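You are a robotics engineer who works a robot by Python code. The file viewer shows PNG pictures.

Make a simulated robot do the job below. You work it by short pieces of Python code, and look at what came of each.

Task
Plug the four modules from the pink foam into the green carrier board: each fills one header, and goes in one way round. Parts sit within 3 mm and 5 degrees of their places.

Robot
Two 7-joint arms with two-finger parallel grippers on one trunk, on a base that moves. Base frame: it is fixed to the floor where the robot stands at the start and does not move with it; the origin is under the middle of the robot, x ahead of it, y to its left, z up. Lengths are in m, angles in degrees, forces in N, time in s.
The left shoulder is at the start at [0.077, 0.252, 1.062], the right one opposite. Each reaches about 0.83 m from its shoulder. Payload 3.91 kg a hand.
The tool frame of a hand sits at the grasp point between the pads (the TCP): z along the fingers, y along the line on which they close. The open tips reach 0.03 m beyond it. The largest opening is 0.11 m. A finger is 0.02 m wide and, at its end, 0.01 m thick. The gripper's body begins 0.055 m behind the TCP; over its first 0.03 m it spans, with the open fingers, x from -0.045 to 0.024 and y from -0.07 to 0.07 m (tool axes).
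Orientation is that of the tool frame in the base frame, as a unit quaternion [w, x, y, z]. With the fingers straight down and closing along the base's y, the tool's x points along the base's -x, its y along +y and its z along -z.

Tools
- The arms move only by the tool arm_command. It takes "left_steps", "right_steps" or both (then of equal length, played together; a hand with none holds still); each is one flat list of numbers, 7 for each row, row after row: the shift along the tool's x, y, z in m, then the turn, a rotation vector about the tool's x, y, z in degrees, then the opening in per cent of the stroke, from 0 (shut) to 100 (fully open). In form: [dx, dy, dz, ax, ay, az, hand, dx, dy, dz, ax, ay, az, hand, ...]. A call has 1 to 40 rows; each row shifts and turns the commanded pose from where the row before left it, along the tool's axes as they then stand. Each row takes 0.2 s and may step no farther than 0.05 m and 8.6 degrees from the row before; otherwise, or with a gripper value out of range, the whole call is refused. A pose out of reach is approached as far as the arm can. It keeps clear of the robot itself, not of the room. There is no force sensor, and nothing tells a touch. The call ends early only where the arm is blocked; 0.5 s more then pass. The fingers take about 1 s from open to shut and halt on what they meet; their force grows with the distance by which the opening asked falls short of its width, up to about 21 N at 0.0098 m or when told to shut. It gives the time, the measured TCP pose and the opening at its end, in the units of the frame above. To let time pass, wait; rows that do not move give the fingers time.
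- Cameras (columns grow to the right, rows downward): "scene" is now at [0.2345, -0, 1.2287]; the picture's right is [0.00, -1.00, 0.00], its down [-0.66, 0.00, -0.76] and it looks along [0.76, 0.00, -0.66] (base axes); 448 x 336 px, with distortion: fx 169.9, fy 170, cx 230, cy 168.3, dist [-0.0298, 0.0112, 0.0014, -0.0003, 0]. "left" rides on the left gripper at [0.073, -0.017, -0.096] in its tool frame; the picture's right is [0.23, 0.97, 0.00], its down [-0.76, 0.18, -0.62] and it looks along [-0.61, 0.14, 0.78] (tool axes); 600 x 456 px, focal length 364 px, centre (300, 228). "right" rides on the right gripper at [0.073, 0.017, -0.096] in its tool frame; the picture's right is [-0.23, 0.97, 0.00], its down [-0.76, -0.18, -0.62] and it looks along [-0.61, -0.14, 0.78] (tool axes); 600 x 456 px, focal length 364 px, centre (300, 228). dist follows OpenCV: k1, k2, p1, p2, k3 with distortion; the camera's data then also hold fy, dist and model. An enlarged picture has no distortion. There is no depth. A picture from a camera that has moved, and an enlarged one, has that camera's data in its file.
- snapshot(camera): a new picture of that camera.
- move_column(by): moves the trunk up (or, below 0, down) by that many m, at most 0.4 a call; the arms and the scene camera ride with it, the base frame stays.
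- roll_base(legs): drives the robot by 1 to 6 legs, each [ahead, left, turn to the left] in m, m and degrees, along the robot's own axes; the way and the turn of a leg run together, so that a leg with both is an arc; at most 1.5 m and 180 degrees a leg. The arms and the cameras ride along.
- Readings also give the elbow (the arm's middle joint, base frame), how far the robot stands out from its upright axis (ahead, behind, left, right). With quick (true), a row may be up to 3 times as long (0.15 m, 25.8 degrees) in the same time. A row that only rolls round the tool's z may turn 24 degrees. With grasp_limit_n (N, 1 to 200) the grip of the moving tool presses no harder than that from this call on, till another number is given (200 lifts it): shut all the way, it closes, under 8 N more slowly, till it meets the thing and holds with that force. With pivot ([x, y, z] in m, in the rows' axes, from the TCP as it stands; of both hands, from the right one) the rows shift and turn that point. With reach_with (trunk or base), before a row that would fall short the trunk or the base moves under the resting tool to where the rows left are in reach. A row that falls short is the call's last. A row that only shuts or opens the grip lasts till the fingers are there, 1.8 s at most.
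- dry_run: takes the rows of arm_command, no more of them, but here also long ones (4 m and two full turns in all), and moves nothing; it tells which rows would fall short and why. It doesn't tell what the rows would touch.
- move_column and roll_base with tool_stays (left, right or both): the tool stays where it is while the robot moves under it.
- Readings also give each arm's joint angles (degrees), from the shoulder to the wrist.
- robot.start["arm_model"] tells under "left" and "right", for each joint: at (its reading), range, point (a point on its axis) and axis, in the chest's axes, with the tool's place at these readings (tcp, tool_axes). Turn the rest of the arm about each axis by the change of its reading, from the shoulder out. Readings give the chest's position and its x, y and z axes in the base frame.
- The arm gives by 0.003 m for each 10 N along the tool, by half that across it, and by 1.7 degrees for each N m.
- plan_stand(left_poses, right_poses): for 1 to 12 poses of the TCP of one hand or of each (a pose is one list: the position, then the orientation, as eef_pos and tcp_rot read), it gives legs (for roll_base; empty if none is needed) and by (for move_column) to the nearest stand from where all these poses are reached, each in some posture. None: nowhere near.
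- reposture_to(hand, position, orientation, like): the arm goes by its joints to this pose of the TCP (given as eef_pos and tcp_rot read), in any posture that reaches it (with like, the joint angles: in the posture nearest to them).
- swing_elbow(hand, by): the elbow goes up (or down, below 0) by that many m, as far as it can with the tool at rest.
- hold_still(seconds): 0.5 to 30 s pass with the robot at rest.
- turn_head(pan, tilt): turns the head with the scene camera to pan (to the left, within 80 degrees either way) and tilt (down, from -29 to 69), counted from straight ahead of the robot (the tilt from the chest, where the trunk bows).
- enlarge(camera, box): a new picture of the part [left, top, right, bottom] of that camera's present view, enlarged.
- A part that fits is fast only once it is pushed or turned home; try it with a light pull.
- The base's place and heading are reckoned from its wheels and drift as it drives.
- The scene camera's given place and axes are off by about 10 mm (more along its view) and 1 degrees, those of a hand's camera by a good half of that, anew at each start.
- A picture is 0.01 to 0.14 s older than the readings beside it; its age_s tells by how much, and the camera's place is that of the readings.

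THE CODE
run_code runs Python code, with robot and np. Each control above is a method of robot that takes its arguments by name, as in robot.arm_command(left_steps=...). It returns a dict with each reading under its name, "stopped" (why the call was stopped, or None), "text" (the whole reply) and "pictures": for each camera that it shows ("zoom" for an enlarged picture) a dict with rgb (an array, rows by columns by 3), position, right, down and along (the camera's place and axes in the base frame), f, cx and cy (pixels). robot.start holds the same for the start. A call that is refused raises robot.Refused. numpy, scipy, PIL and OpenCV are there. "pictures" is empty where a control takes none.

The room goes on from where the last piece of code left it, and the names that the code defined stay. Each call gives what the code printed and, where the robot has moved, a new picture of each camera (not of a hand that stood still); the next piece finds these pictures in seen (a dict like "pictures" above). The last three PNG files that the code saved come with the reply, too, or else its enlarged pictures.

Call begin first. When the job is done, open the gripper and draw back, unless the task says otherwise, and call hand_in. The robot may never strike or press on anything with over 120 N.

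Request:
begin()

```text
The code runs in /workdir/runs/start0.
time: 0.0
left_eef_pos: [0.3563, 0.0858, 1.1153]
left_tcp_rot: [0.0, -0.001, 1.0, 0.0]
left_opening: 0.1099
left_joint angles: [142.0, 24.7, -65.4, 112.5, 121.1, -111.3, 97.8]
left_elbow: [0.3696, 0.3664, 1.1804]
right_eef_pos: [0.3747, -0.2159, 1.0944]
right_tcp_rot: [0.0, 0.001, 1.0, 0.001]
right_opening: 0.1102
right_joint angles: [137.9, 47.8, -64.5, 119.9, -59.9, 115.2, -98.5]
right_elbow: [0.3076, -0.4768, 1.14]
trunk travel left (down, up): [-0.325, 0.189]
robot x, y, heading: [0.0011, 0.0025, -0.0]
stands out: [0.441, 0.311, 0.437, 0.554]
chest position: [0.0604, 0.0003, 1.0726]
chest axes: [[0.8457, 0.0, -0.5337], [0.0, 1.0, 0.0], [0.5337, 0.0, 0.8457]]
head pan, tilt: [0.0, 41.0]
at 0 s; pictures: scene, right, left
```

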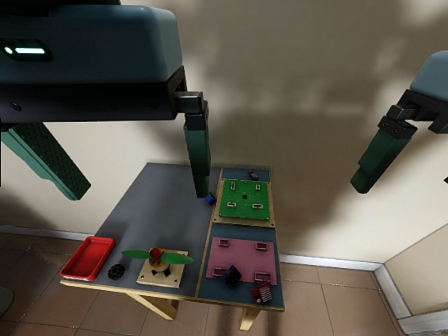

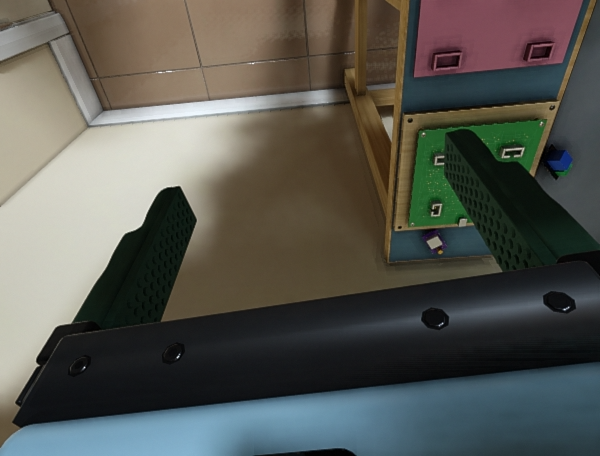

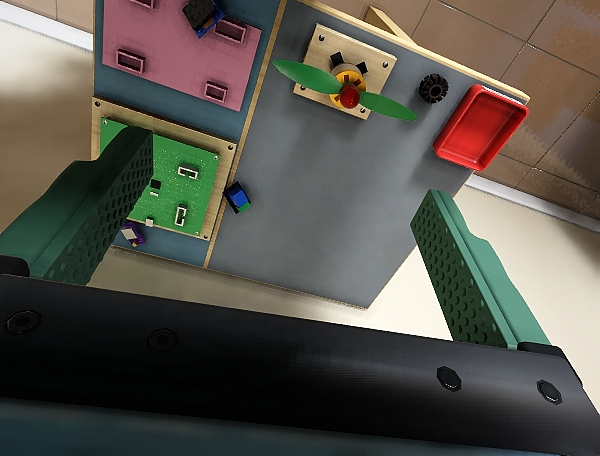

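```python
print(robot.start.keys())
print(robot.start['arm_model'])
for k,v in robot.start['pictures'].items():
    print(k,{a:b for a,b in v.items() if a!='rgb'})
r=robot.enlarge(camera='scene',box=[180,150,300,320])
print(r['text'])
r=robot.enlarge(camera='left',box=[80,0,280,260])
r=robot.enlarge(camera='right',box=[380,0,600,280])
```

```text
dict_keys(['stopped', 'text', 'time', 'left_eef_pos', 'left_tcp_rot', 'left_opening', 'left_joint angles', 'left_elbow', 'right_eef_pos', 'right_tcp_rot', 'right_opening', 'right_joint angles', 'right_elbow', 'trunk travel left (down, up)', 'robot x, y, heading', 'stands out', 'chest position', 'chest axes', 'head pan, tilt', 'pictures', 'arm_model'])
{'left': {'at': [141.97, 24.72, -65.41, 112.49, 121.13, -111.3, 97.75], 'range': [[-66.0, 170.0], [-23.0, 147.0], [-147.0, 147.0], [2.0, 144.0], [-164.0, 164.0], [-115.0, 115.0], [-172.0, 172.0]], 'point': [[0.02, 0.182, 0.0], [0.02, 0.252, 0.0], [0.0759, 0.2938, 0.0714], [0.2034, 0.3664, 0.2548], [0.1883, 0.2778, 0.3046], [0.1256, 0.0849, 0.3547], [0.155, 0.0849, 0.3082]], 'axis': [[0.0, -1.0, 0.0], [-0.7877, 0.0, 0.6161], [-0.5596, -0.4182, -0.7155], [0.8235, -0.378, -0.4231], [0.3004, 0.9231, -0.24], [-0.8377, 0.1351, -0.5291], [-0.534, 0.0001, 0.8455]], 'slides': [False, False, False, False, False, False, False], 'tcp': [0.2271, 0.0849, 0.1941], 'tool_axes': [[-0.8455, 0.0002, -0.534], [0.0002, 1.0, 0.0], [0.534, -0.0001, -0.8455]]}, 'right': {'at': [137.85, 47.85, -64.47, 119.9, -59.9, 115.16, -98.55], 'range': [[-66.0, 170.0], [-23.0, 147.0], [-147.0, 147.0], [2.0, 144.0], [-164.0, 164.0], [-115.0, 115.0], [-172.0, 172.0]], 'point': [[0.02, -0.182, 0.0], [0.02, -0.252, 0.0], [0.065, -0.326, 0.0497], [0.1738, -0.4806, 0.1891], [0.1764, -0.4028, 0.2563], [0.1529, -0.216, 0.3467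], [0.1822, -0.2159, 0.3002]], 'axis': [[0.0, -1.0, 0.0], [0.7414, 0.0, -0.6711], [0.4504, -0.7414, 0.4976], [-0.8834, -0.2892, 0.3687], [-0.1123, 0.8946, 0.4326], [-0.8366, 0.1497, -0.5269], [0.533, 0.0008, -0.8461]], 'slides': [False, False, False, False, False, False, False], 'tcp': [0.2542, -0.2158, 0.186], 'tool_axes': [[-0.8461, 0.0011, -0.533], [0.0005, 1.0, 0.0013], [0.533, 0.0008, -0.8461]]}}
scene {'position': array([ 0.2345, -0.    ,  1.2287]), 'right': array([ 0., -1.,  0.]), 'down': array([-0.6557,  0.    , -0.755 ]), 'along': array([ 0.755 ,  0.    , -0.6557]), 'f': 169.9, 'cx': 230.0, 'cy': 168.3, 'fy': 170.0, 'dist': array([-0.0298,  0.0112,  0.0014, -0.0003,  0.    ]), 'model': 'radial', 'age_s': 0.031}
right {'position': array([ 0.3021, -0.1981,  1.1893]), 'right': array([0.2289, 0.9734, 0.0014]), 'down': array([ 0.7619, -0.18  ,  0.6222]), 'along': array([ 0.606 , -0.1414, -0.7828]), 'f': 364.5, 'cx': 300.0, 'cy': 228.0, 'age_s': 0.023}
left {'position': array([0.2836, 0.0695, 1.2131]), 'right': array([-2.270e-01,  9.739e-01,  2.000e-04]), 'down': array([0.7613, 0.1774, 0.6238]), 'along': array([ 0.6074,  0.1417, -0.7816]), 'f': 364.5, 'cx': 300.0, 'cy': 228.0, 'age_s': 0.038}
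1.93 times; it has an f, cx and cy of its own
at 0 s; pictures: 002_zoom.png, 003_zoom.png, 004_zoom.png
```

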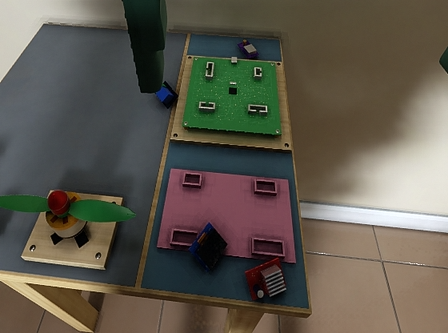

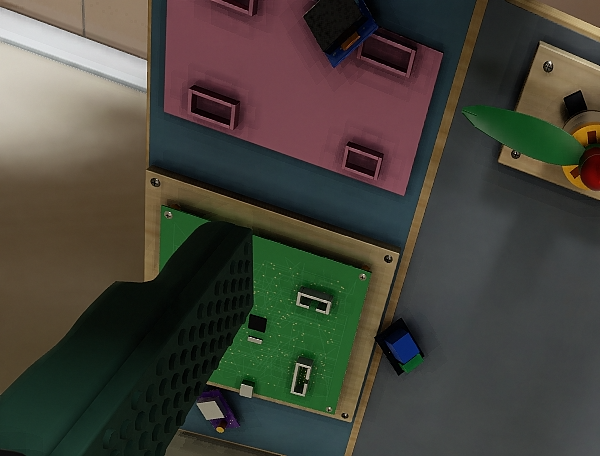

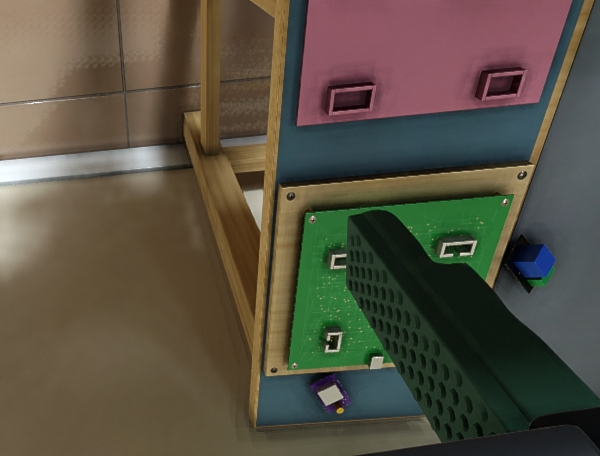

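```python
import numpy as np, cv2
from scipy.spatial.transform import Rotation as Rot
from PIL import Image
np.set_printoptions(precision=4,suppress=True,linewidth=150)
def ray(p,u,v):
    if p.get('dist') is not None and np.any(p['dist']):
        K=np.array([[p['f'],0,p['cx']],[0,p.get('fy',p['f']),p['cy']],[0,0,1]])
        x,y=cv2.undistortPoints(np.array([[[u,v]]],float),K,np.array(p['dist'],float))[0,0]
    else:
        x=(u-p['cx'])/p['f'];y=(v-p['cy'])/p.get('fy',p['f'])
    d=p['along']+x*p['right']+y*p['down']
    return np.array(p['position'],float),d/np.linalg.norm(d)
def onz(p,u,v,z):
    o,d=ray(p,u,v);return o+d*(z-o[2])/d[2]
def tri(*obs):
    A=np.zeros((3,3));b=np.zeros(3);R=[]
    for p,u,v in obs:
        o,d=ray(p,u,v);M=np.eye(3)-np.outer(d,d);A+=M;b+=M@o;R.append((o,M))
    X=np.linalg.solve(A,b)
    return X,np.array([np.linalg.norm(M@(X-o)) for o,M in R])
def proj(p,X):
    d=np.array(X)-p['position'];z=d@p['along']
    return np.array([p['cx']+p['f']*(d@p['right'])/z,p['cy']+p.get('fy',p['f'])*(d@p['down'])/z]).T
S=robot.start['pictures']
L,R_,Sc=S['left'],S['right'],S['scene']
print('foam near pocket left',tri((L,216,92),(R_,539,51),(Sc,224,243)))
print('foam near pocket right',tri((L,130,62),(R_,447,61),(Sc,261,246)))
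print('header',tri((L,188,172),(R_,512,153),(Sc,232,204)))
print('purple',tri((L,129,234),(R_,434,243),(Sc,254,175)))
print('relay',tri((L,238,199),(R_,562,160),(Sc,211,199)))
for n,(u,v) in dict(tl=(148,163),tr=(270,170),br=(285,311),bl=(60,282),red=(262,293),blue=(233,275),prop=(155,255)).items(): print(n,onz(Sc,u,v,0.75))
```

```text
foam near pocket left (array([0.4377, 0.0118, 0.8006]), array([0.0032, 0.0028, 0.0038]))
foam near pocket right (array([ 0.4248, -0.0787,  0.8083]), array([0.0023, 0.0019, 0.0017]))
header (array([ 0.5367, -0.0102,  0.8234]), array([0.0045, 0.0019, 0.006 ]))
purple (array([ 0.6665, -0.0905,  0.8123]), array([0.0051, 0.0045, 0.0094]))
relay (array([0.5689, 0.0543, 0.8097]), array([0.0034, 0.0018, 0.0051]))
tl [0.8223 0.3679 0.75  ]
tr [ 0.7748 -0.1702  0.75  ]
br [ 0.3072 -0.1213  0.75  ]
bl [0.3617 0.4171 0.75  ]
red [ 0.3404 -0.0751  0.75  ]
blue [ 0.3783 -0.0076  0.75  ]
prop [0.426  0.2043 0.75  ]
at 0 s; pictures: none, as the robot has not moved
```

```python
st=dict(robot.start)
def q2R(q): return Rot.from_quat([q[1],q[2],q[3],q[0]]).as_matrix()
def R2q(R):
    q=Rot.from_matrix(R).as_quat();return [q[3],q[0],q[1],q[2]]
def upd(r):
    for k,v in r.items():
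        if k!='pictures': st[k]=v
    return r
def pose(h): return np.array(st[h+'_eef_pos'],float),q2R(st[h+'_tcp_rot'])
RD=np.array([[-1,0,0],[0,1,0],[0,0,-1.]])
def Rz(a): return Rot.from_euler('z',a,degrees=True).as_matrix()
def Ry(a): return Rot.from_euler('y',a,degrees=True).as_matrix()
def Rx(a): return Rot.from_euler('x',a,degrees=True).as_matrix()
grip={'left':100,'right':100}
def rows(p0,R0,p1,R1,g,step=0.03,astep=7,n=None):
    rv=Rot.from_matrix(R0.T@R1).as_rotvec(degrees=True)
    if n is None: n=max(1,int(np.ceil(np.linalg.norm(p1-p0)/step)),int(np.ceil(np.linalg.norm(rv)/astep)))
    out=[];R=R0.copy();dR=Rot.from_rotvec(rv/n,degrees=True).as_matrix()
    for i in range(n):
        d=R.T@((p1-p0)/n);out.append(list(d)+list(rv/n)+[g]);R=R@dR
    return out
def flat(rs): return [float(x) for r in rs for x in r]
def show(h):
    p,R=pose(h)
    print(h,'t',st['time'],'pos',p,'rot(vs down)',Rot.from_matrix(R@RD.T).as_euler('ZYX',degrees=True).round(2),'open',st[h+'_opening'],'J',st[h+'_joint angles'],'stopped',st['stopped'])
def go(h,p=None,R=None,g=None,step=0.03,astep=7,quiet=False,**kw):
    p0,R0=pose(h)
    p=p0 if p is None else np.array(p,float); R=R0 if R is None else R
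    if g is not None: grip[h]=g
    rs=rows(p0,R0,p,R,grip[h],step,astep)
    for i in range(0,len(rs),40):
        r=upd(robot.arm_command(**{h+'_steps':flat(rs[i:i+40])},**kw))
        if r['stopped']: print(r['text']);break
    if not quiet: show(h)
    return r
def dry(h,p,R):
    p0,R0=pose(h)
    rs=rows(p0,R0,np.array(p,float),R,grip[h],0.045,8)
    r=robot.dry_run(**{h+'_steps':flat(rs[:40])});print(r['text']);return r
def snap(c):
    r=robot.snapshot(camera=c);return r['pictures'][c]
def zoom(c,box,name=None):
    r=robot.enlarge(camera=c,box=[int(x) for x in box]);p=r['pictures']['zoom']
    if name: Image.fromarray(p['rgb']).save(name)
    return p
dry('left',[0.36,0.27,1.08],RD)
dry('right',[0.42,-0.04,0.99],Ry(20)@RD)
print((Ry(20)@RD)[:,2])
```

```text
every row is in reach
every row is in reach
[-0.342   0.     -0.9397]
at 0 s; pictures: scene
```

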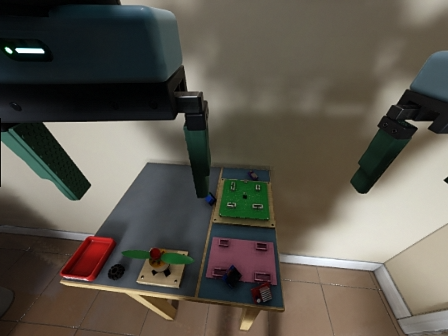

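```python
go('left',[0.36,0.27,1.08],RD)
r=go('right',[0.38,-0.04,0.99],Ry(25)@RD)
print(r['text'])
```

```text
left t 1.9 pos [0.3601 0.2694 1.0803] rot(vs down) [ 0.    0.   -0.11] open 0.1099 J [145.2, 60.3, -73.4, 124.3, 121.8, -111.9, 72.0] stopped None
right t 3.8 pos [ 0.3793 -0.0411  0.9883] rot(vs down) [ 0.1  25.07 -0.1 ] open 0.1102 J [132.9, 20.3, -85.6, 102.3, -53.3, 98.3, -94.1] stopped None
time: 3.8
left_eef_pos: [0.36, 0.2694, 1.0803]
left_tcp_rot: [0.0, -0.001, 1.0, 0.0]
left_opening: 0.1099
left_joint angles: [144.7, 60.4, -73.7, 124.6, 121.3, -111.7, 72.0]
left_elbow: [0.2492, 0.5241, 1.1429]
right_eef_pos: [0.3793, -0.0411, 0.9883]
right_tcp_rot: [-0.217, -0.001, 0.976, -0.001]
right_opening: 0.1102
right_joint angles: [132.9, 20.3, -85.6, 102.3, -53.3, 98.3, -94.1]
right_elbow: [0.3931, -0.3387, 1.1245]
right joints allow a turn about the tool's z of: [290.0, -80.0]
trunk travel left (down, up): [-0.325, 0.189]
robot x, y, heading: [0.0011, 0.0025, -0.0]
stands out: [0.522, 0.312, 0.597, 0.397]
chest position: [0.0609, 0.0003, 1.0729]
chest axes: [[0.8459, -0.0001, -0.5334], [0.0001, 1.0, -0.0001], [0.5334, 0.0, 0.8459]]
head pan, tilt: [0.0, 41.0]
at 4 s; pictures: scene, right, left
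```

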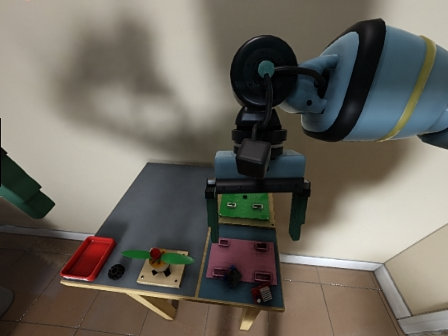

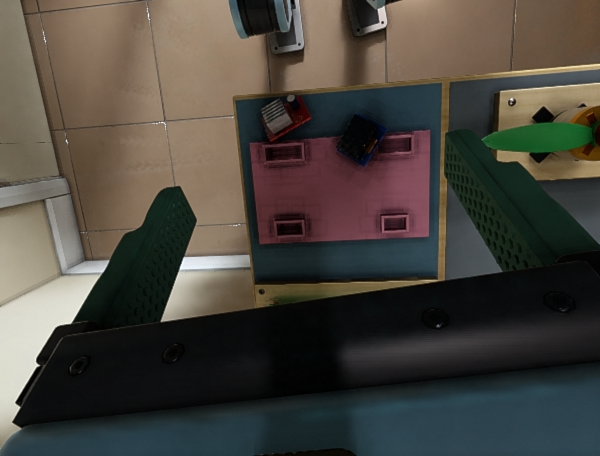

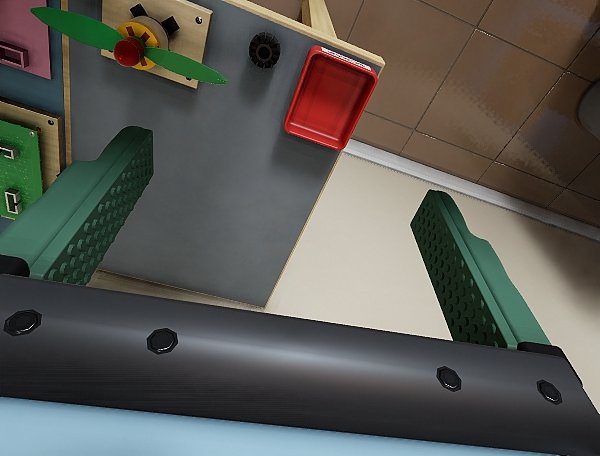

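```python
A1=seen['right']
z1=zoom('right',[240,80,440,250])
z2=zoom('right',[250,85,400,175])
z3=zoom('left',[280,20,400,160])
```

```text
at 4 s; pictures: 011_zoom.png, 012_zoom.png, 013_zoom.png
```

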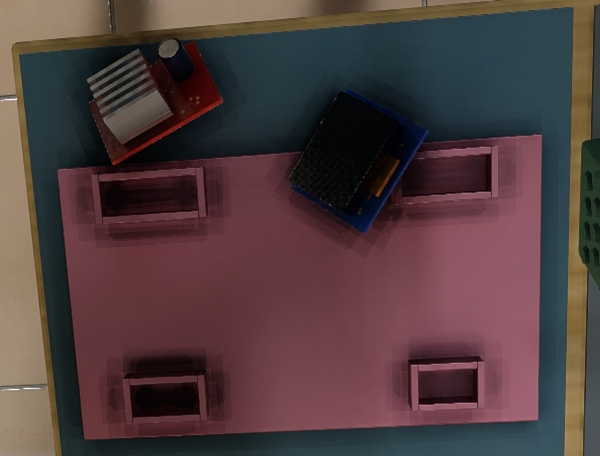

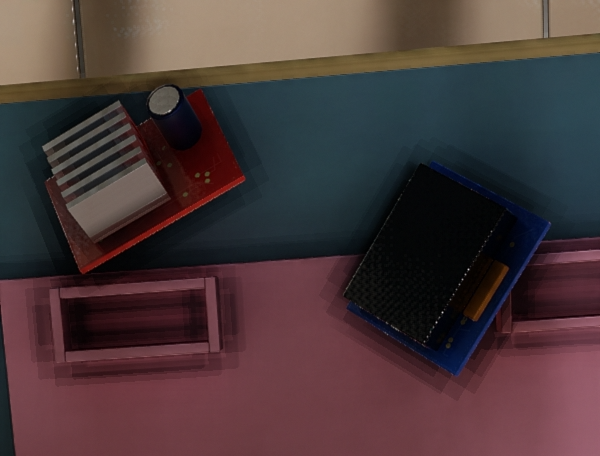

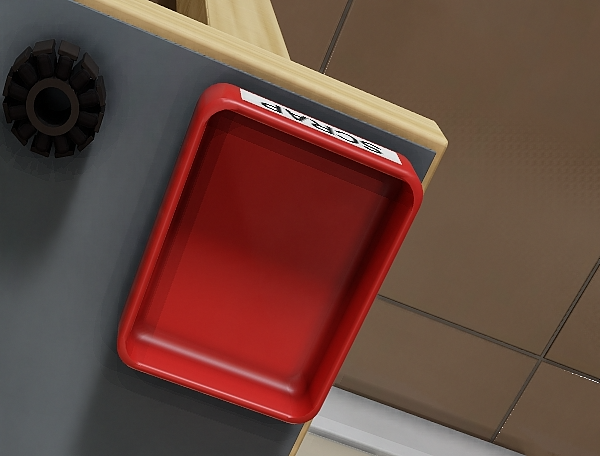

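```python
r=go('right',[0.56,-0.04,0.95],Ry(25)@RD)
A2=snap('right')
z1=zoom('right',[200,40,480,252])
```

```text
right t 5.8 pos [ 0.5593 -0.0398  0.9511] rot(vs down) [ 0.25 25.07  0.05] open 0.1102 J [129.0, 3.4, -93.6, 50.0, -63.6, 109.0, -130.1] stopped None
at 6 s; pictures: scene, right, 016_zoom.png
```

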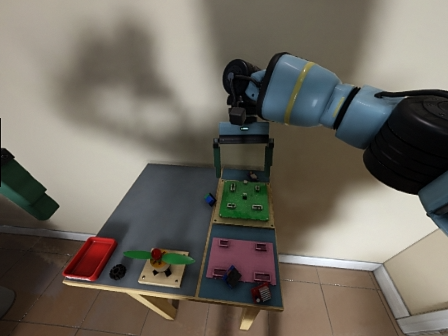

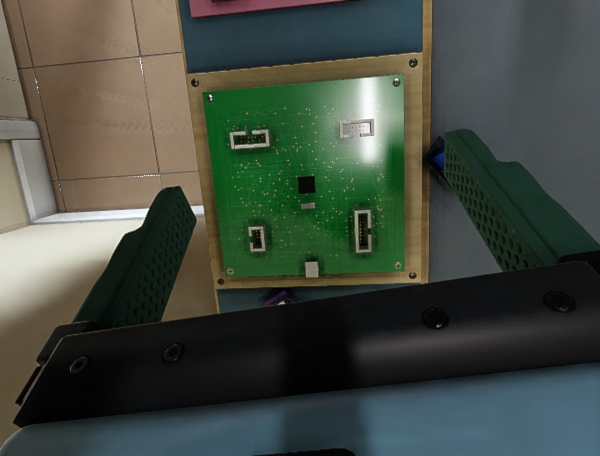

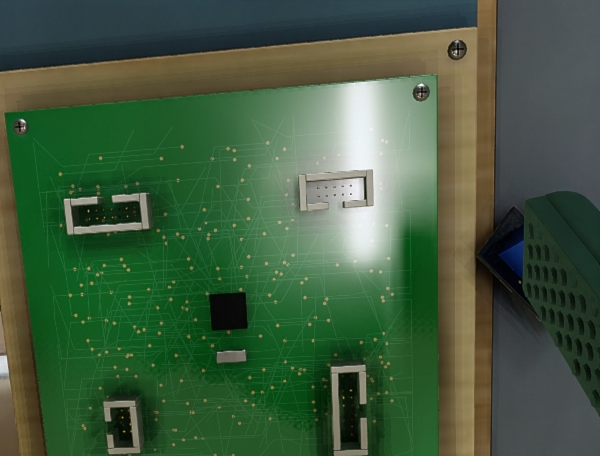

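```python
def zc(c,u,v,w=50,name=None):
    h=w*456/600
    return zoom(c,[round(u-w),round(v-h),round(u+w),round(v+h)],name)
def mosaic(ps,name,cols=2):
    ims=[p['rgb'] if isinstance(p,dict) else p for p in ps]
    H=max(i.shape[0] for i in ims);W=max(i.shape[1] for i in ims)
    rws=(len(ims)+cols-1)//cols
    M=np.zeros((H*rws,W*cols,3),np.uint8)
    for k,i in enumerate(ims): M[(k//cols)*H:(k//cols)*H+i.shape[0],(k%cols)*W:(k%cols)*W+i.shape[1]]=i
    Image.fromarray(M).save(name)
Z2=[zc('right',250,139),zc('right',357,128),zc('right',257,238),zc('right',363,230)]
mosaic(Z2,'m.png')
print([(p['rgb'].shape,p['f']) for p in Z2])
```

```text
[((456, 600, 3), 2187.1), ((456, 600, 3), 2187.1), ((456, 600, 3), 2187.1), ((456, 600, 3), 2187.1)]
at 6 s; pictures: m.png
```

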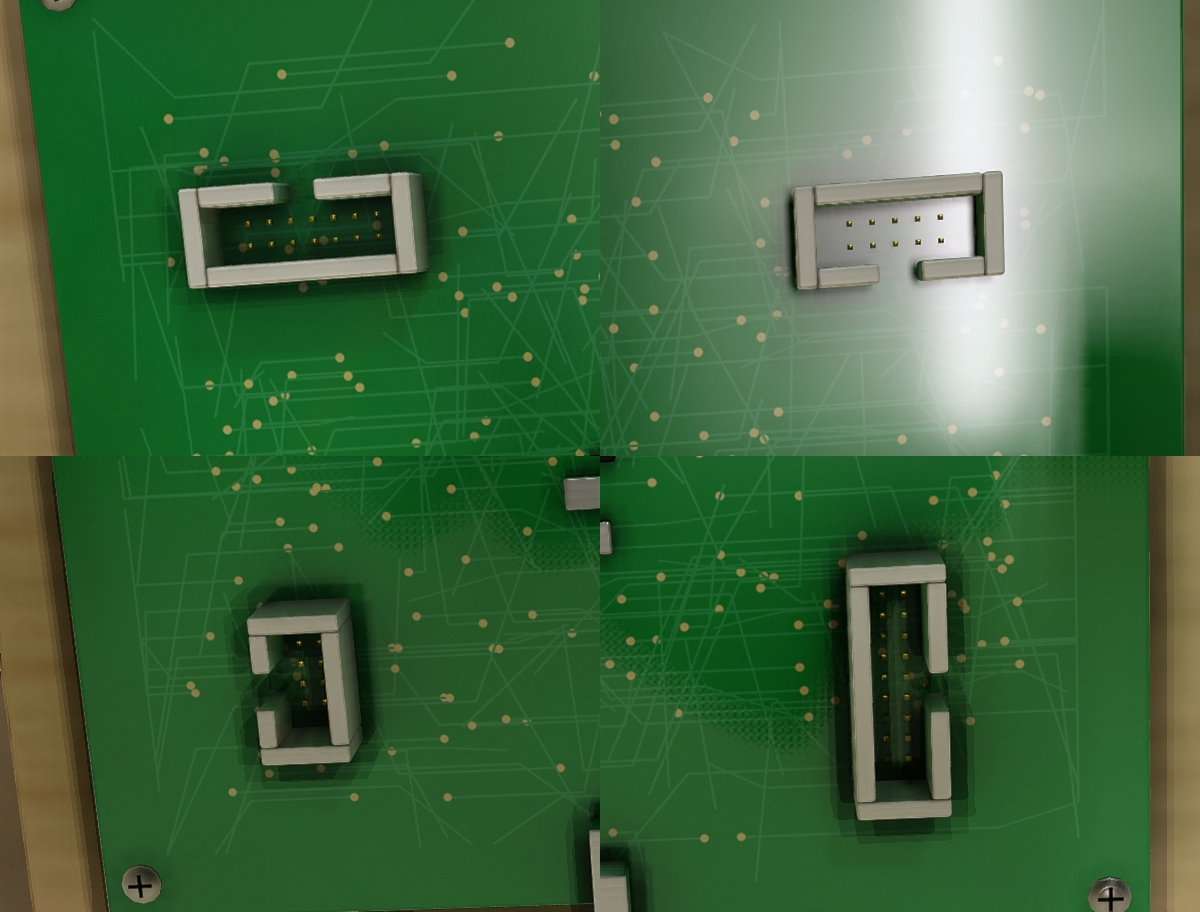

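```python
print(st['stands out'], st['right_elbow'])
print('skirting bottom',onz(A1,200,256,0),onz(A1,100,259,0),onz(A2,100,207,0),onz(R_,200,101,0))
print('far table corners',onz(R_,387,263,0.79),onz(L,368,307,0.79),onz(L,205,268,0.79))
print('near table',onz(A1,233,97,0.79),onz(A1,445,78,0.79))
print(tri((A2,191,74),(A1,255,285),(R_,403,115)))
print(tri((A2,250,139),(R_,441,160)), tri((A2,357,128),(R_,512,153)),tri((A2,257,238),(R_,436,210)),tri((A2,363,230),(L,181,216)))
```

```text
[0.703, 0.31, 0.598, 0.315] [0.41, -0.2432, 1.108]
skirting bottom [ 0.6393 -0.5325  0.    ] [ 0.5897 -0.8828  0.    ] [ 0.5933 -0.789   0.    ] [ 0.6324 -0.6093  0.    ]
far table corners [ 0.7075 -0.1574  0.79  ] [0.7615 0.3064 0.79  ] [0.7286 0.0145 0.79  ]
near table [ 0.3053 -0.1025  0.79  ] [0.3277 0.0669 0.79  ]
(array([ 0.472 , -0.1198,  0.798 ]), array([0.0041, 0.0024, 0.0048]))
(array([ 0.5266, -0.0838,  0.8186]), array([0.0048, 0.0048])) (array([ 0.5331, -0.0114,  0.826 ]), array([0.0028, 0.0028])) (array([ 0.5934, -0.0924,  0.8233]), array([0.0032, 0.0032])) (array([ 0.5964, -0.0168,  0.8311]), array([0.0005, 0.0005]))
at 6 s; pictures: none, as the robot has not moved
```

```python
views=[]
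def rec(c,tag=''):
    r=upd(robot.snapshot(camera=c)) if False else robot.snapshot(camera=c)
    p=r['pictures'][c];p['tcp']=pose(c) if c!='scene' else None;p['cam']=c;p['tag']=tag
    views.append(p);return p
rec('right','A2')
r=go('right',[0.54,-0.04,0.93],RD)
print(st['stands out'])
A3=rec('right','A3')
```

```text
right t 7.0 pos [ 0.5409 -0.0403  0.9309] rot(vs down) [-0.11 -0.11  0.23] open 0.1102 J [132.6, 15.8, -95.9, 84.8, -79.5, 87.9, -111.5] stopped None
[0.589, 0.31, 0.598, 0.38]
at 7 s; pictures: scene, right
```

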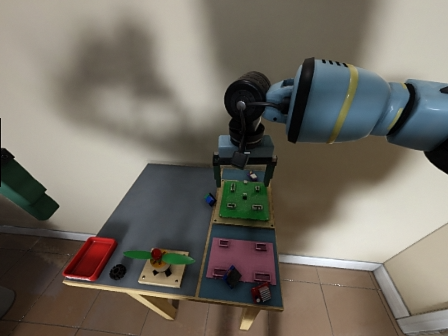

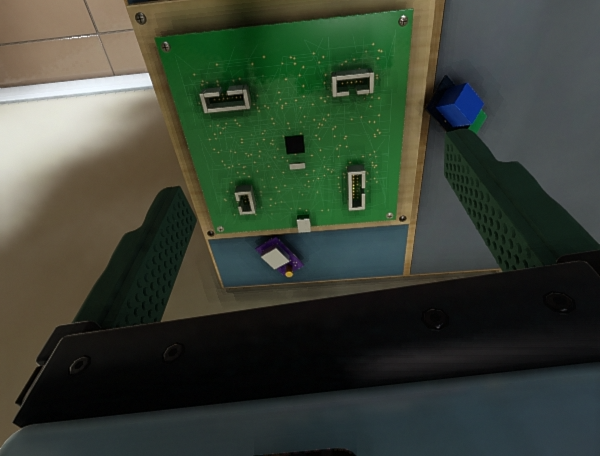

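```python
Z3=[zc('right',280,255),zc('right',457,105),zc('right',225,101),zc('right',353,85)]
mosaic(Z3,'m.png')
```

```text
at 7 s; pictures: m.png
```

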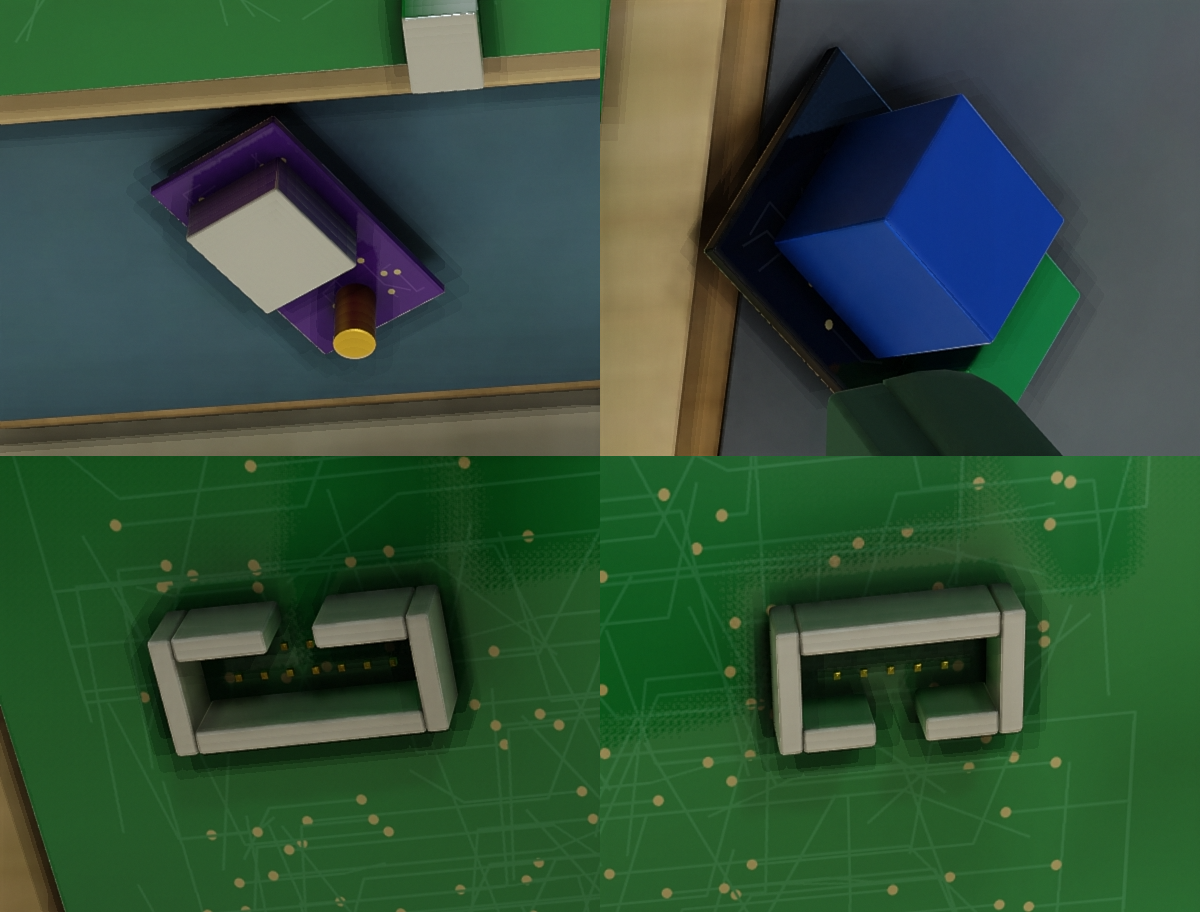

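```python
def mount(p):
    t,R=p['tcp'];Rc=np.c_[p['right'],p['down'],p['along']]
    return R.T@(p['position']-t),R.T@Rc
for v in views: print(mount(v))
MNOM={'right':(np.array([0.073,0.017,-0.096]),mount(views[-1])[1])}
def viewpose(h,C,R,dist,uv=(310,150)):
    tc,Rc=MNOM[h]
    d=Rc@np.array([(uv[0]-300)/364.5,(uv[1]-228)/364.5,1]);d/=np.linalg.norm(d)
    return np.array(C)-R@(tc+dist*d)
def wallgap(p,R,h='right'):
    s=1 if h=='right' else -1
    pts=[(np.array([0,0,-0.225]),0.06),(np.array([0.073,0.017*s,-0.11]),0.04),(np.array([0,0.07,0.03]),0.012),(np.array([0,-0.07,0.03]),0.012),(np.array([-0.02,0.075,-0.08]),0.03),(np.array([-0.02,-0.075,-0.08]),0.03)]
    g=[];zs=[]
    for q,r in pts:
        X=p+R@q;g.append(0.70+0.133*(X[1]+0.1)-X[0]-r);zs.append(X[2]-r)
    return round(min(g),3),round(min(zs),3)
C=np.array([0.56,-0.05,0.815])
plan=[]
for yaw,tilt,roll,d in [(0,12,0,0.21),(45,0,0,0.22),(30,-15,0,0.25),(0,-20,0,0.24),(-45,-12,0,0.24),(-45,12,0,0.22),(-95,0,0,0.23),(-80,20,0,0.22),(-20,0,15,0.23),(0,0,-15,0.28)]:
    R=Rz(yaw)@Ry(tilt)@Rx(roll)@RD;p=viewpose('right',C,R,d);plan.append((p,R));print(yaw,tilt,p,wallgap(p,R))
```

```text
(array([ 0.0719,  0.0171, -0.0953]), array([[-0.2281, -0.7624, -0.6055],
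       [ 0.9736, -0.1784, -0.1421],
       [ 0.0004, -0.622 ,  0.783 ]]))
(array([ 0.0719,  0.0185, -0.0959]), array([[-0.2295, -0.762 , -0.6055],
       [ 0.9734, -0.1771, -0.1462],
       [ 0.0042, -0.6229,  0.7823]]))
0 12 [ 0.5604 -0.0502  0.9089] (np.float64(0.039), np.float64(0.868))
45 0 [ 0.543  -0.0662  0.9159] (np.float64(0.059), np.float64(0.874))
30 -15 [ 0.4992 -0.0817  0.9289] (np.float64(0.128), np.float64(0.888))
0 -20 [ 0.489  -0.0479  0.9156] (np.float64(0.186), np.float64(0.875))
-45 -12 [ 0.5217 -0.0087  0.9245] (np.float64(0.112), np.float64(0.883))
-45 12 [ 0.559  -0.0482  0.9186] (np.float64(0.043), np.float64(0.877))
-95 0 [ 0.5638 -0.0223  0.9249] (np.float64(0.04), np.float64(0.883))
-80 20 [ 0.5627 -0.0621  0.9179] (np.float64(0.026), np.float64(0.878))
-20 0 [ 0.5245 -0.066   0.9215] (np.float64(0.119), np.float64(0.862))
0 0 [ 0.5102 -0.0048  0.963 ] (np.float64(0.146), np.float64(0.904))
at 7 s; pictures: none, as the robot has not moved
```

```python
cal=[]
def calshot(h):
    p=rec(h,'cal')
    cs=np.array([[0.495,-0.115,0.812],[0.51,0.025,0.812],[0.62,-0.13,0.812],[0.64,0.01,0.812]])
    uv=proj(p,cs);c=(uv.min(0)+uv.max(0))/2;e=(uv.max(0)-uv.min(0))/2
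    w=min(max(e[0],e[1]*600/456)*0.9,200);hh=w*456/600
    c=np.clip(c,[w,hh],[600-w,456-hh])
    z=zc(h,c[0],c[1],w)
    qs=[zc(h,c[0]+sx*w/2,c[1]+sy*hh/2,w/2) for sy in(-1,1) for sx in(-1,1)]
    cal.append(dict(h=h,full=p,z=z,qs=qs,tcp=pose(h),J=st[h+'_joint angles'],chest=st['chest position']))
    return z
calshot('right')
for i,(p,R) in enumerate(plan):
    if i in (0,5,7): p=p+np.array([-0.015,0,0.005])
    go('right',p,R);print(st['stands out'])
    if st['stopped']: break
    calshot('right')
mosaic([cv2.resize(c['z']['rgb'],(400,304)) for c in cal],'m.png',4)
```

```text
right t 7.9 pos [ 0.5449 -0.0494  0.9131] rot(vs down) [-0.37 12.17 -0.27] open 0.1102 J [128.6, 13.4, -95.2, 73.8, -72.3, 94.5, -119.5] stopped None
[0.642, 0.31, 0.598, 0.37]
right t 9.8 pos [ 0.5441 -0.0668  0.9154] rot(vs down) [45.43 -0.21 -0.09] open 0.1102 J [130.2, 20.1, -94.2, 87.7, -82.5, 88.8, -158.2] stopped None
[0.601, 0.311, 0.598, 0.404]
right t 11.0 pos [ 0.4983 -0.0797  0.9285] rot(vs down) [ 29.46 -14.83  -0.1 ] open 0.1102 J [132.5, 31.7, -93.8, 111.5, -92.6, 78.9, -128.8] stopped None
[0.545, 0.311, 0.598, 0.463]
right t 12.5 pos [ 0.4877 -0.0493  0.9163] rot(vs down) [  0.1  -20.15   0.1 ] open 0.1102 J [132.6, 23.2, -96.0, 113.2, -102.0, 84.4, -88.9] stopped None
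[0.511, 0.311, 0.598, 0.415]
right t 14.4 pos [ 0.5229 -0.0084  0.9247] rot(vs down) [-44.93 -11.79   0.03] open 0.1102 J [132.4, 9.2, -94.8, 88.3, -89.7, 93.7, -56.7] stopped None
[0.58, 0.311, 0.597, 0.336]
right t 15.6 pos [ 0.5448 -0.0464  0.9246] rot(vs down) [-44.82  12.05  -0.  ] open 0.1102 J [125.1, 18.8, -86.4, 80.3, -76.5, 91.4, -72.9] stopped None
[0.628, 0.311, 0.598, 0.399]
right t 17.6 pos [ 0.5637 -0.0242  0.9239] rot(vs down) [-95.11  -0.16   0.01] open 0.1102 J [129.6, 11.5, -92.3, 76.4, -82.8, 91.0, -20.0] stopped None
[0.634, 0.311, 0.598, 0.354]
right t 18.9 pos [ 0.5467 -0.0621  0.9225] rot(vs down) [-79.89  19.99   0.38] open 0.1102 J [121.9, 27.7, -84.5, 89.1, -77.9, 79.8, -39.2] stopped None
[0.621, 0.31, 0.598, 0.449]
right t 21.0 pos [ 0.5256 -0.0652  0.9225] rot(vs down) [-20.22  -0.02  14.95] open 0.1102 J [123.0, 29.7, -85.1, 100.3, -88.2, 80.2, -89.1] stopped None
[0.568, 0.31, 0.598, 0.455]
right t 22.7 pos [ 0.5096 -0.0053  0.9624] rot(vs down) [  0.05   0.47 -14.95] open 0.1102 J [137.8, 3.8, -96.0, 79.0, -77.5, 102.7, -106.4] stopped None
[0.558, 0.312, 0.597, 0.316]
at 23 s; pictures: scene, right, m.png
```

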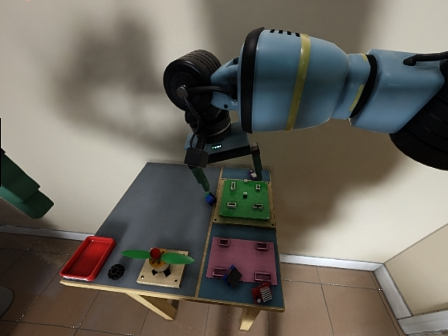

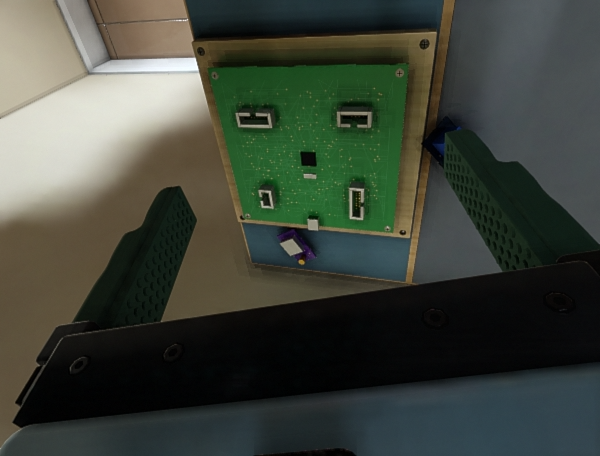

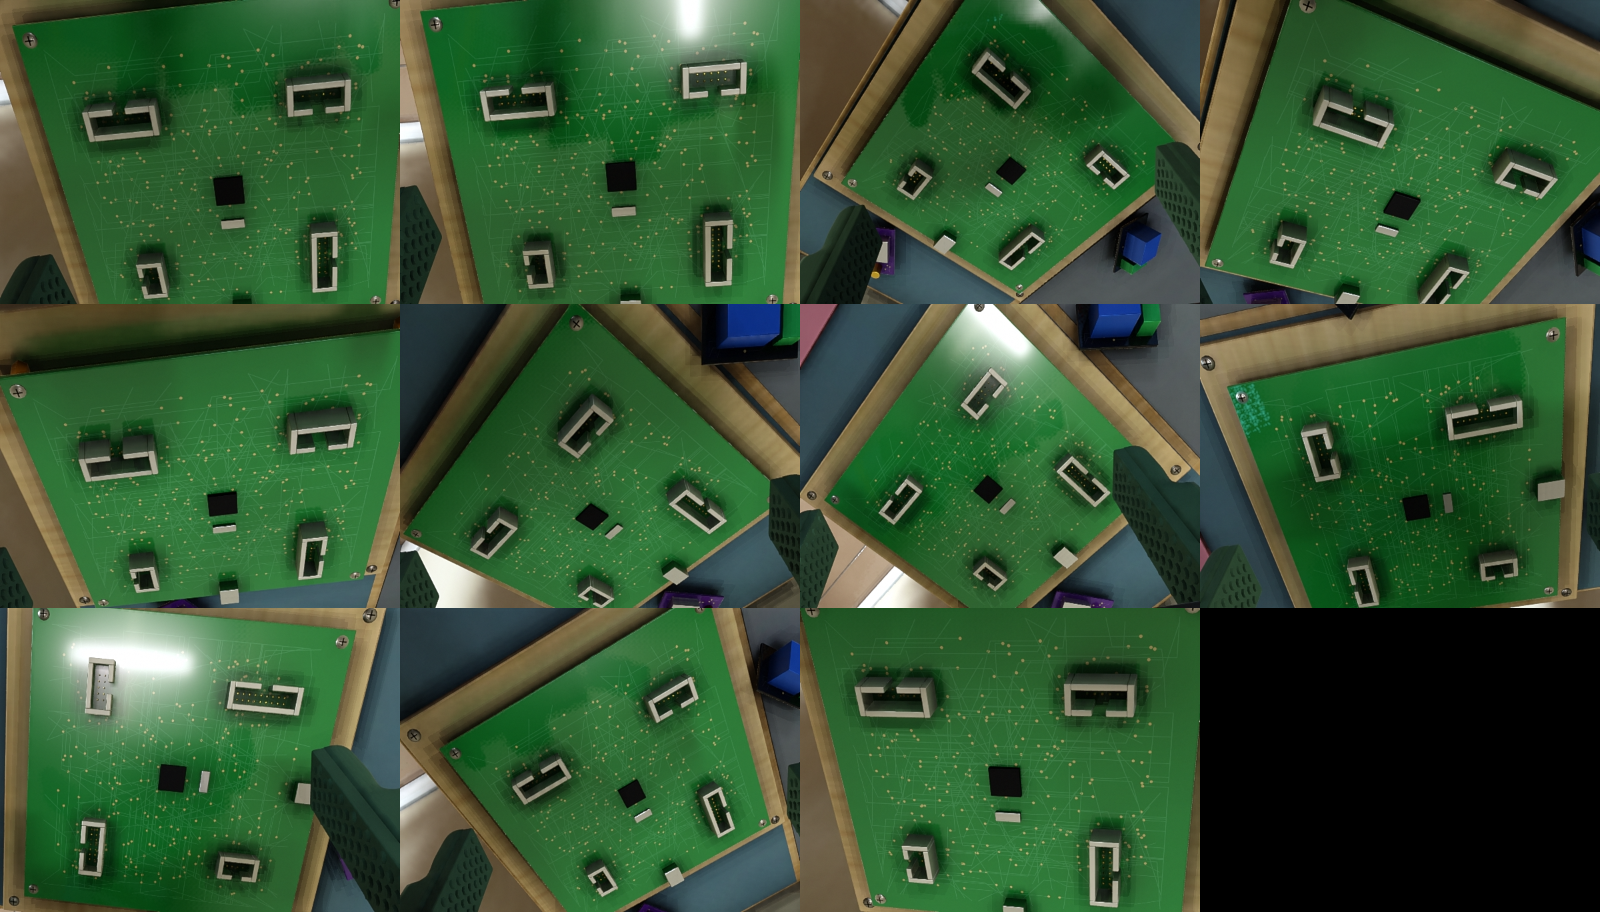

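```python
for k in ('full','z'):
    print({a:b for a,b in cal[0][k].items() if a not in('rgb','tcp')})
print({a:b for a,b in cal[0]['qs'][0].items() if a not in('rgb','tcp')})
from scipy import ndimage as ndi
from scipy.spatial import cKDTree
from scipy.optimize import least_squares
def vias(p,dist=0.22):
    im=p['rgb'].astype(np.float32);r=im[...,0];rad=0.0005*p['f']/dist
    k=int(rad*6)|1;k=max(k,5)
    bg=cv2.medianBlur(p['rgb'],k*2+1).astype(np.float32)
    d=cv2.GaussianBlur(r-bg[...,0],(0,0),max(0.6,rad*0.3))
    green=(bg[...,1]>bg[...,0]*1.25)&(bg[...,1]>bg[...,2]*1.25)&(bg[...,1]>40)
    m=(d>32)&green&(im[...,0]>im[...,2]*1.2)
    lab,n=ndi.label(m);out=[]
    for i,s in enumerate(ndi.find_objects(lab)):
        mm=lab[s]==i+1;a=mm.sum()
        if a<0.6*rad*rad or a>7*rad*rad or max(mm.shape)>4*rad+1: continue
        if s[0].start<2 or s[1].start<2 or s[0].stop>454 or s[1].stop>598: continue
        w=(d[s]-25)*mm;cy,cx=ndi.center_of_mass(w)
        out.append((cx+s[1].start+0.5,cy+s[0].start+0.5))
    return np.array(out).reshape(-1,2)
def rays(p,uv):
    uv=np.atleast_2d(uv)
    d=p['along']+np.outer((uv[:,0]-p['cx'])/p['f'],p['right'])+np.outer((uv[:,1]-p['cy'])/p['f'],p['down'])
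    return d/np.linalg.norm(d,axis=1)[:,None]
def camR(p):
    U,_,Vt=np.linalg.svd(np.c_[p['right'],p['down'],p['along']]);return U@Vt
def getdirs(c,dist=0.22):
    D=np.vstack([rays(q,vias(q,dist)) for q in c['qs']]);return D@camR(c['full'])
for c in cal:
    c['D']=getdirs(c);print(len(c['D']),end=' ')
q=cal[1]['qs'][0];im=q['rgb'].copy()
for u,v in vias(q): cv2.circle(im,(int(u),int(v)),7,(255,0,0),1)
Image.fromarray(im).save('m.png')
```

```text
{'position': array([ 0.4688, -0.022 ,  1.0267]), 'right': array([0.2315, 0.9729, 0.0002]), 'down': array([ 0.7604, -0.1811,  0.6237]), 'along': array([ 0.6068, -0.1443, -0.7817]), 'f': 364.5, 'cx': 300.0, 'cy': 228.0, 'age_s': 0.025, 'cam': 'right', 'tag': 'cal'}
{'position': array([ 0.4688, -0.022 ,  1.0267]), 'right': array([0.2315, 0.9729, 0.0002]), 'down': array([ 0.7604, -0.1811,  0.6237]), 'along': array([ 0.6068, -0.1443, -0.7817]), 'f': 843.8, 'cx': 355.6, 'cy': 479.1, 'age_s': 0.025}
{'position': array([ 0.4688, -0.022 ,  1.0267]), 'right': array([0.2315, 0.9729, 0.0002]), 'down': array([ 0.7604, -0.1811,  0.6237]), 'along': array([ 0.6068, -0.1443, -0.7817]), 'f': 1679.0, 'cx': 707.6, 'cy': 953.5, 'age_s': 0.025}
245 234 210 219 212 214 251 206 215 237 218
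at 23 s; pictures: m.png
```

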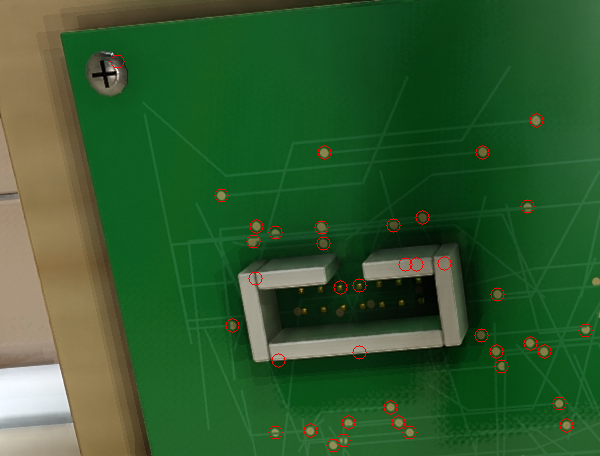

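```python
def vias(p,dist=0.22):
    im=p['rgb'].astype(np.float32);r=im[...,0];rad=0.0005*p['f']/dist
    k=max(int(rad*6)|1,5)
    bg=cv2.medianBlur(p['rgb'],k*2+1).astype(np.float32)
    d=cv2.GaussianBlur(r-bg[...,0],(0,0),max(0.6,rad*0.25))
    green=(bg[...,1]>bg[...,0]*1.25)&(bg[...,1]>bg[...,2]*1.25)&(bg[...,1]>40)
    m=(d>32)&green
    lab,n=ndi.label(m);out=[]
    for i,s in enumerate(ndi.find_objects(lab)):
        mm=lab[s]==i+1;a=mm.sum()
        if a<0.8*rad*rad or a>8*rad*rad or max(mm.shape)>4*rad+1: continue
        if s[0].start<2 or s[1].start<2 or s[0].stop>454 or s[1].stop>598: continue
        col=im[s][mm].mean(0)
        if col[0]<1.25*col[2]: continue
        w=np.minimum(d[s]-25,40)*mm;cy,cx=ndi.center_of_mass(w)
        out.append((cx+s[1].start+0.5,cy+s[0].start+0.5))
    return np.array(out).reshape(-1,2)
def planept(o,Rc,D,z):
    d=D@Rc.T;return (o+d*((z-o[2])/d[:,2])[:,None])[:,:2]
def match(P,ref,maxs=0.025):
    T=cKDTree(ref);best=(0,None)
    for ang in (0,-1,1,-2,2):
      for sc in (1,0.975,1.025):
        c=P.mean(0);Q=(P-c)@Rz(ang)[:2,:2].T*sc+c
        dd=(ref[None]-Q[:,None]).reshape(-1,2);dd=dd[np.abs(dd).max(1)<maxs]
        H,xe,ye=np.histogram2d(dd[:,0],dd[:,1],bins=int(2*maxs/0.0005),range=[[-maxs,maxs]]*2)
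        H=ndi.uniform_filter(H,3);i,j=np.unravel_index(H.argmax(),H.shape)
        if H.max()>best[0]: best=(H.max(),Q+[xe[i]+0.00025,ye[j]+0.00025])
    Q=best[1]
    for th in (0.0012,0.001,0.0008,0.0006,0.0004,0.0003):
        d,i=T.query(Q);ok=d<th
        Hm,_=cv2.findHomography(P[ok]*1000,ref[i[ok]]*1000,cv2.RANSAC,th*500)
        Q=cv2.perspectiveTransform(P[None]*1000,Hm)[0]/1000
    d,i=T.query(Q);ok=d<0.0003
    return ok,i,Q
for c in cal:
    c['D']=getdirs(c);c['P']=planept(c['full']['position'],camR(c['full']),c['D'],0.812)
ref=cal[0]['P'].copy()
for rep in range(2):
  for c in cal:
    ok,i,Q=match(c['P'],ref);c['ok']=ok;c['i']=i
    if rep==0:
        d,_=cKDTree(ref).query(Q);ref=np.vstack([ref,Q[d>0.001]])
    else: print(len(ok),ok.sum(),(ref[i[ok]]-c['P'][ok]).mean(0),np.linalg.norm(ref[i[ok]]-Q[ok],axis=1).mean())
cnt=np.zeros(len(ref),int)
for c in cal: cnt[c['i'][c['ok']]]+=1
print(len(ref),(cnt>=5).sum())
```

```text
208 208 [0. 0.] 4.450798561857999e-17
204 202 [ 0.0035 -0.0008] 1.303936604595426e-05
195 194 [ 0.0045 -0.0046] 1.831299958080517e-05
196 193 [ 0.0005 -0.0061] 1.7262776556076846e-05
194 194 [-0.0056  0.0008] 1.7001381567116874e-05
200 199 [-0.001   0.0078] 1.7504464279239278e-05
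197 197 [0.0029 0.0044] 1.8492678384926862e-05
190 187 [0.0066 0.009 ] 1.4406353821055161e-05
195 186 [0.0048 0.0045] 1.8750462762316895e-05
206 206 [-0.0008  0.0001] 1.9948055925473795e-05
199 198 [0.0017 0.0025] 1.848395816021291e-05
268 204
at 23 s; pictures: none, as the robot has not moved
```

```python
good=np.where(cnt>=6)[0];idx=-np.ones(len(ref),int);idx[good]=np.arange(len(good))
X=ref[good]-ref[good].mean(0);X0=ref[good].mean(0)
obs=[]
for c in cal:
    m=c['ok']&(idx[c['i']]>=0);obs.append((idx[c['i'][m]],c['D'][m][:,:2]/c['D'][m][:,2:]))
def camres(rv,t,P3,xy):
    Pc=(P3-t)@Rot.from_rotvec(rv).as_matrix();return (Pc[:,:2]/Pc[:,2:]-xy).ravel()
x0=np.r_[np.concatenate([np.r_[Rot.from_matrix(camR(c['full'])).as_rotvec(),c['full']['position']-[X0[0],X0[1],0.812]] for c in cal]),X.ravel()]
n=len(cal)
def f(x):
    P=x[6*n:].reshape(-1,2);P3=np.c_[P,np.zeros(len(P))]
    r=[camres(x[6*k:6*k+3],x[6*k+3:6*k+6],P3[i],xy)*364.5 for k,(i,xy) in enumerate(obs)]
    g=np.r_[P.mean(0),((P-X)*X).sum()/(X*X).sum()*0.05,(P[:,0]*X[:,1]-P[:,1]*X[:,0]).sum()/(X*X).sum()*0.05]*1e4
    return np.r_[np.concatenate(r),g]
s=least_squares(f,x0,loss='soft_l1',f_scale=0.05,max_nfev=40)
print('rms px',np.sqrt(np.mean(s.fun**2)),np.median(np.abs(s.fun)))
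VP=s.x[6*n:].reshape(-1,2)
vis=[(s.x[6*k+3:6*k+6],Rot.from_rotvec(s.x[6*k:6*k+3]).as_matrix()) for k in range(n)]
def he(x,src,det=False):
    sc=x[0];tb=x[1:4];Rb=Rot.from_rotvec(x[4:7]).as_matrix();tm=x[7:10];Rm=Rot.from_rotvec(x[10:13]).as_matrix();r=[]
    for (t,R),(ts,Rs) in zip(vis,src):
        tw=tb+Rb@t*sc;Rw=Rb@R
        r.append(np.r_[(ts+Rs@tm-tw)*1000,Rot.from_matrix(Rs@Rm@Rw.T).as_rotvec(degrees=True)*4])
    return np.array(r) if det else np.concatenate(r)
for nm,src,m0 in (('pic',[(c['full']['position'],camR(c['full'])) for c in cal],np.zeros(6)),('tcp',[c['tcp'] for c in cal],np.r_[MNOM['right'][0],Rot.from_matrix(MNOM['right'][1]).as_rotvec()])):
    h=least_squares(he,np.r_[1,X0,0.812,0,0,0,m0],args=(src,))
    print(nm,h.x[:4],np.degrees(h.x[4:7]),h.x[7:10],np.degrees(h.x[10:13]));d=he(h.x,src,True);d[:,3:]/=4;print(d.round(2));print(d.std(0))
    globals()['HE_'+nm]=h.x
```

```text
rms px 0.019529336249178308 0.006899780519173851
pic [ 1.001   0.5589 -0.0518  0.8217] [ 0.0031 -0.0922  0.6608] [-0.0056  0.0008 -0.0127] [-0.1228  0.4972 -0.4573]
[[ 0.72 -0.28  0.77 -0.02  0.05 -0.02]
 [-0.12  0.35 -0.27  0.04 -0.03 -0.03]
 [ 0.08 -0.27  0.53 -0.03  0.07 -0.02]
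 [-0.87  1.03 -0.8  -0.   -0.03  0.02]
 [ 0.22 -0.77 -0.23  0.   -0.04 -0.02]
 [ 0.14  0.18 -0.02 -0.04  0.    0.  ]
 [-0.21 -0.44  0.7  -0.03 -0.06 -0.01]
 [-0.15  0.52  0.12 -0.02  0.04  0.03]
 [ 0.18 -0.03 -0.79  0.03 -0.04  0.04]
 [ 0.37 -0.01  0.07 -0.02  0.1  -0.04]
 [-0.35 -0.29 -0.08  0.03  0.01  0.02]]
[0.3959 0.4765 0.5032 0.0255 0.0504 0.0242]
tcp [ 0.9886  0.5587 -0.0522  0.8217] [ 0.0394 -0.0637  0.6407] [ 0.0796  0.0129 -0.1037] [-27.7146 -34.3036  98.1273]
[[ 0.25 -1.38  0.75  0.2  -0.02  0.15]
 [ 0.4   0.44 -0.03 -0.15  0.07 -0.05]
 [ 0.64 -0.26 -0.7   0.01  0.07  0.04]
 [-0.17  1.3  -0.36 -0.05  0.01 -0.07]
 [-1.1  -0.79 -0.28 -0.07 -0.01  0.05]
 [ 0.14 -0.24  0.29  0.02  0.03  0.01]
 [ 0.24  1.14  0.81  0.02  0.   -0.03]
 [ 0.04 -0.58 -0.07 -0.07  0.03  0.05]
 [-0.3  -0.02 -0.26  0.07 -0.05 -0.09]
 [ 0.37  0.48 -0.14 -0.07 -0.03 -0.1 ]
 [-0.51 -0.09 -0.01 -0.05 -0.07  0.01]]
[0.4716 0.7634 0.4374 0.0878 0.0428 0.0706]
at 23 s; pictures: none, as the robot has not moved
```

```python
ms=[mount(c['full']) for c in cal]
print(np.mean([m[0] for m in ms],0),np.std([m[0] for m in ms],0))
MPIC={'right':(np.array([0.073,0.017,-0.096]),Rot.from_matrix([m[1] for m in ms]).mean().as_matrix())}
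MPIC['right']=(np.mean([m[0] for m in ms],0),MPIC['right'][1])
def fused(p,h):
    t,R=p['tcp'];tm,Rm=MPIC[h]
    R2=camR(p)@Rm.T;t2=p['position']-R2@tm
    Rf=Rot.from_matrix([R,R2]).mean(weights=[1,3]).as_matrix()
    return (t+t2)/2,Rf
src=[fused(c['full'],'right') for c in cal]
def he2(y,det=False):
    r=he(np.r_[y[:4],0,0,y[4:]],src,True);r[:,3:]*=2
    return r if det else r.ravel()
h=least_squares(he2,np.r_[HE_tcp[:4],HE_tcp[6:]]);y=h.x;print(y,he2(y,True).std(0))
cov=np.linalg.inv(h.jac.T@h.jac)*np.mean(h.fun**2);print('sd',np.sqrt(np.diag(cov)))
Rb=Rot.from_rotvec([0,0,y[4]]).as_matrix();tb=y[1:4];sc=y[0]
VW=tb+np.c_[VP,np.zeros(len(VP))]@Rb.T*sc; ZB=tb[2]
MOUNT={'right':(y[5:8],Rot.from_rotvec(y[8:11]).as_matrix())}
def setpose(p,t,R):
    q=dict(p);q['position']=t;q['right'],q['down'],q['along']=R.T;return q
for c,(t,R) in zip(cal,vis):
    c['t']=tb+Rb@t*sc;c['R']=Rb@R
    c['fq']=[setpose(q,c['t'],c['R']) for q in c['qs']];c['fz']=setpose(c['z'],c['t'],c['R']);c['ff']=setpose(c['full'],c['t'],c['R'])
def ortho(ps,cen,ang,half,res,z,ax=None):
    # image: right = ax[0], down = ax[1]
    hx,hy=(half,half) if np.isscalar(half) else half
    if ax is None: ax=(Rz(ang)@[0,-1,0],Rz(ang)@[-1,0,0])
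    u=(np.arange(int(2*hx/res))+0.5)*res-hx;v=(np.arange(int(2*hy/res))+0.5)*res-hy
    U,V=np.meshgrid(u,v);P=np.array([cen[0],cen[1],z])+U[...,None]*ax[0]+V[...,None]*ax[1]
    out=np.zeros(U.shape+(3,),np.uint8)
    for p in (ps if isinstance(ps,list) else [ps]):
        uv=proj(p,P.reshape(-1,3)).reshape(U.shape+(2,)).astype(np.float32)-0.5
        H,W=p['rgb'].shape[:2]
        m=(uv[...,0]>=-0.5)&(uv[...,0]<=W-0.5)&(uv[...,1]>=-0.5)&(uv[...,1]<=H-0.5)
        im=cv2.remap(p['rgb'],uv[...,0],uv[...,1],cv2.INTER_LINEAR,borderMode=cv2.BORDER_REPLICATE);out[m]=im[m]
    return out
ims=[]
for z in (0.007,0.009,0.011):
    ims.append(np.mean([ortho([c['fz']]+c['fq'],[0.56,-0.052],0,0.065,0.00025,ZB+z) for c in cal],0).astype(np.uint8))
mosaic(ims,'m.png',3)
```

```text
[ 0.0727  0.0172 -0.0959] [0.0007 0.0007 0.0005]
[ 0.9946  0.5585 -0.0521  0.8217  0.0102  0.0802  0.0133 -0.105  -0.4824 -0.5992  1.7134] [0.3472 0.4896 0.4427 0.3469 0.3086 0.1581]
sd [0.0064 0.0002 0.0002 0.0005 0.001  0.0007 0.0002 0.0015 0.0004 0.0004 0.0009]
at 23 s; pictures: m.png
```

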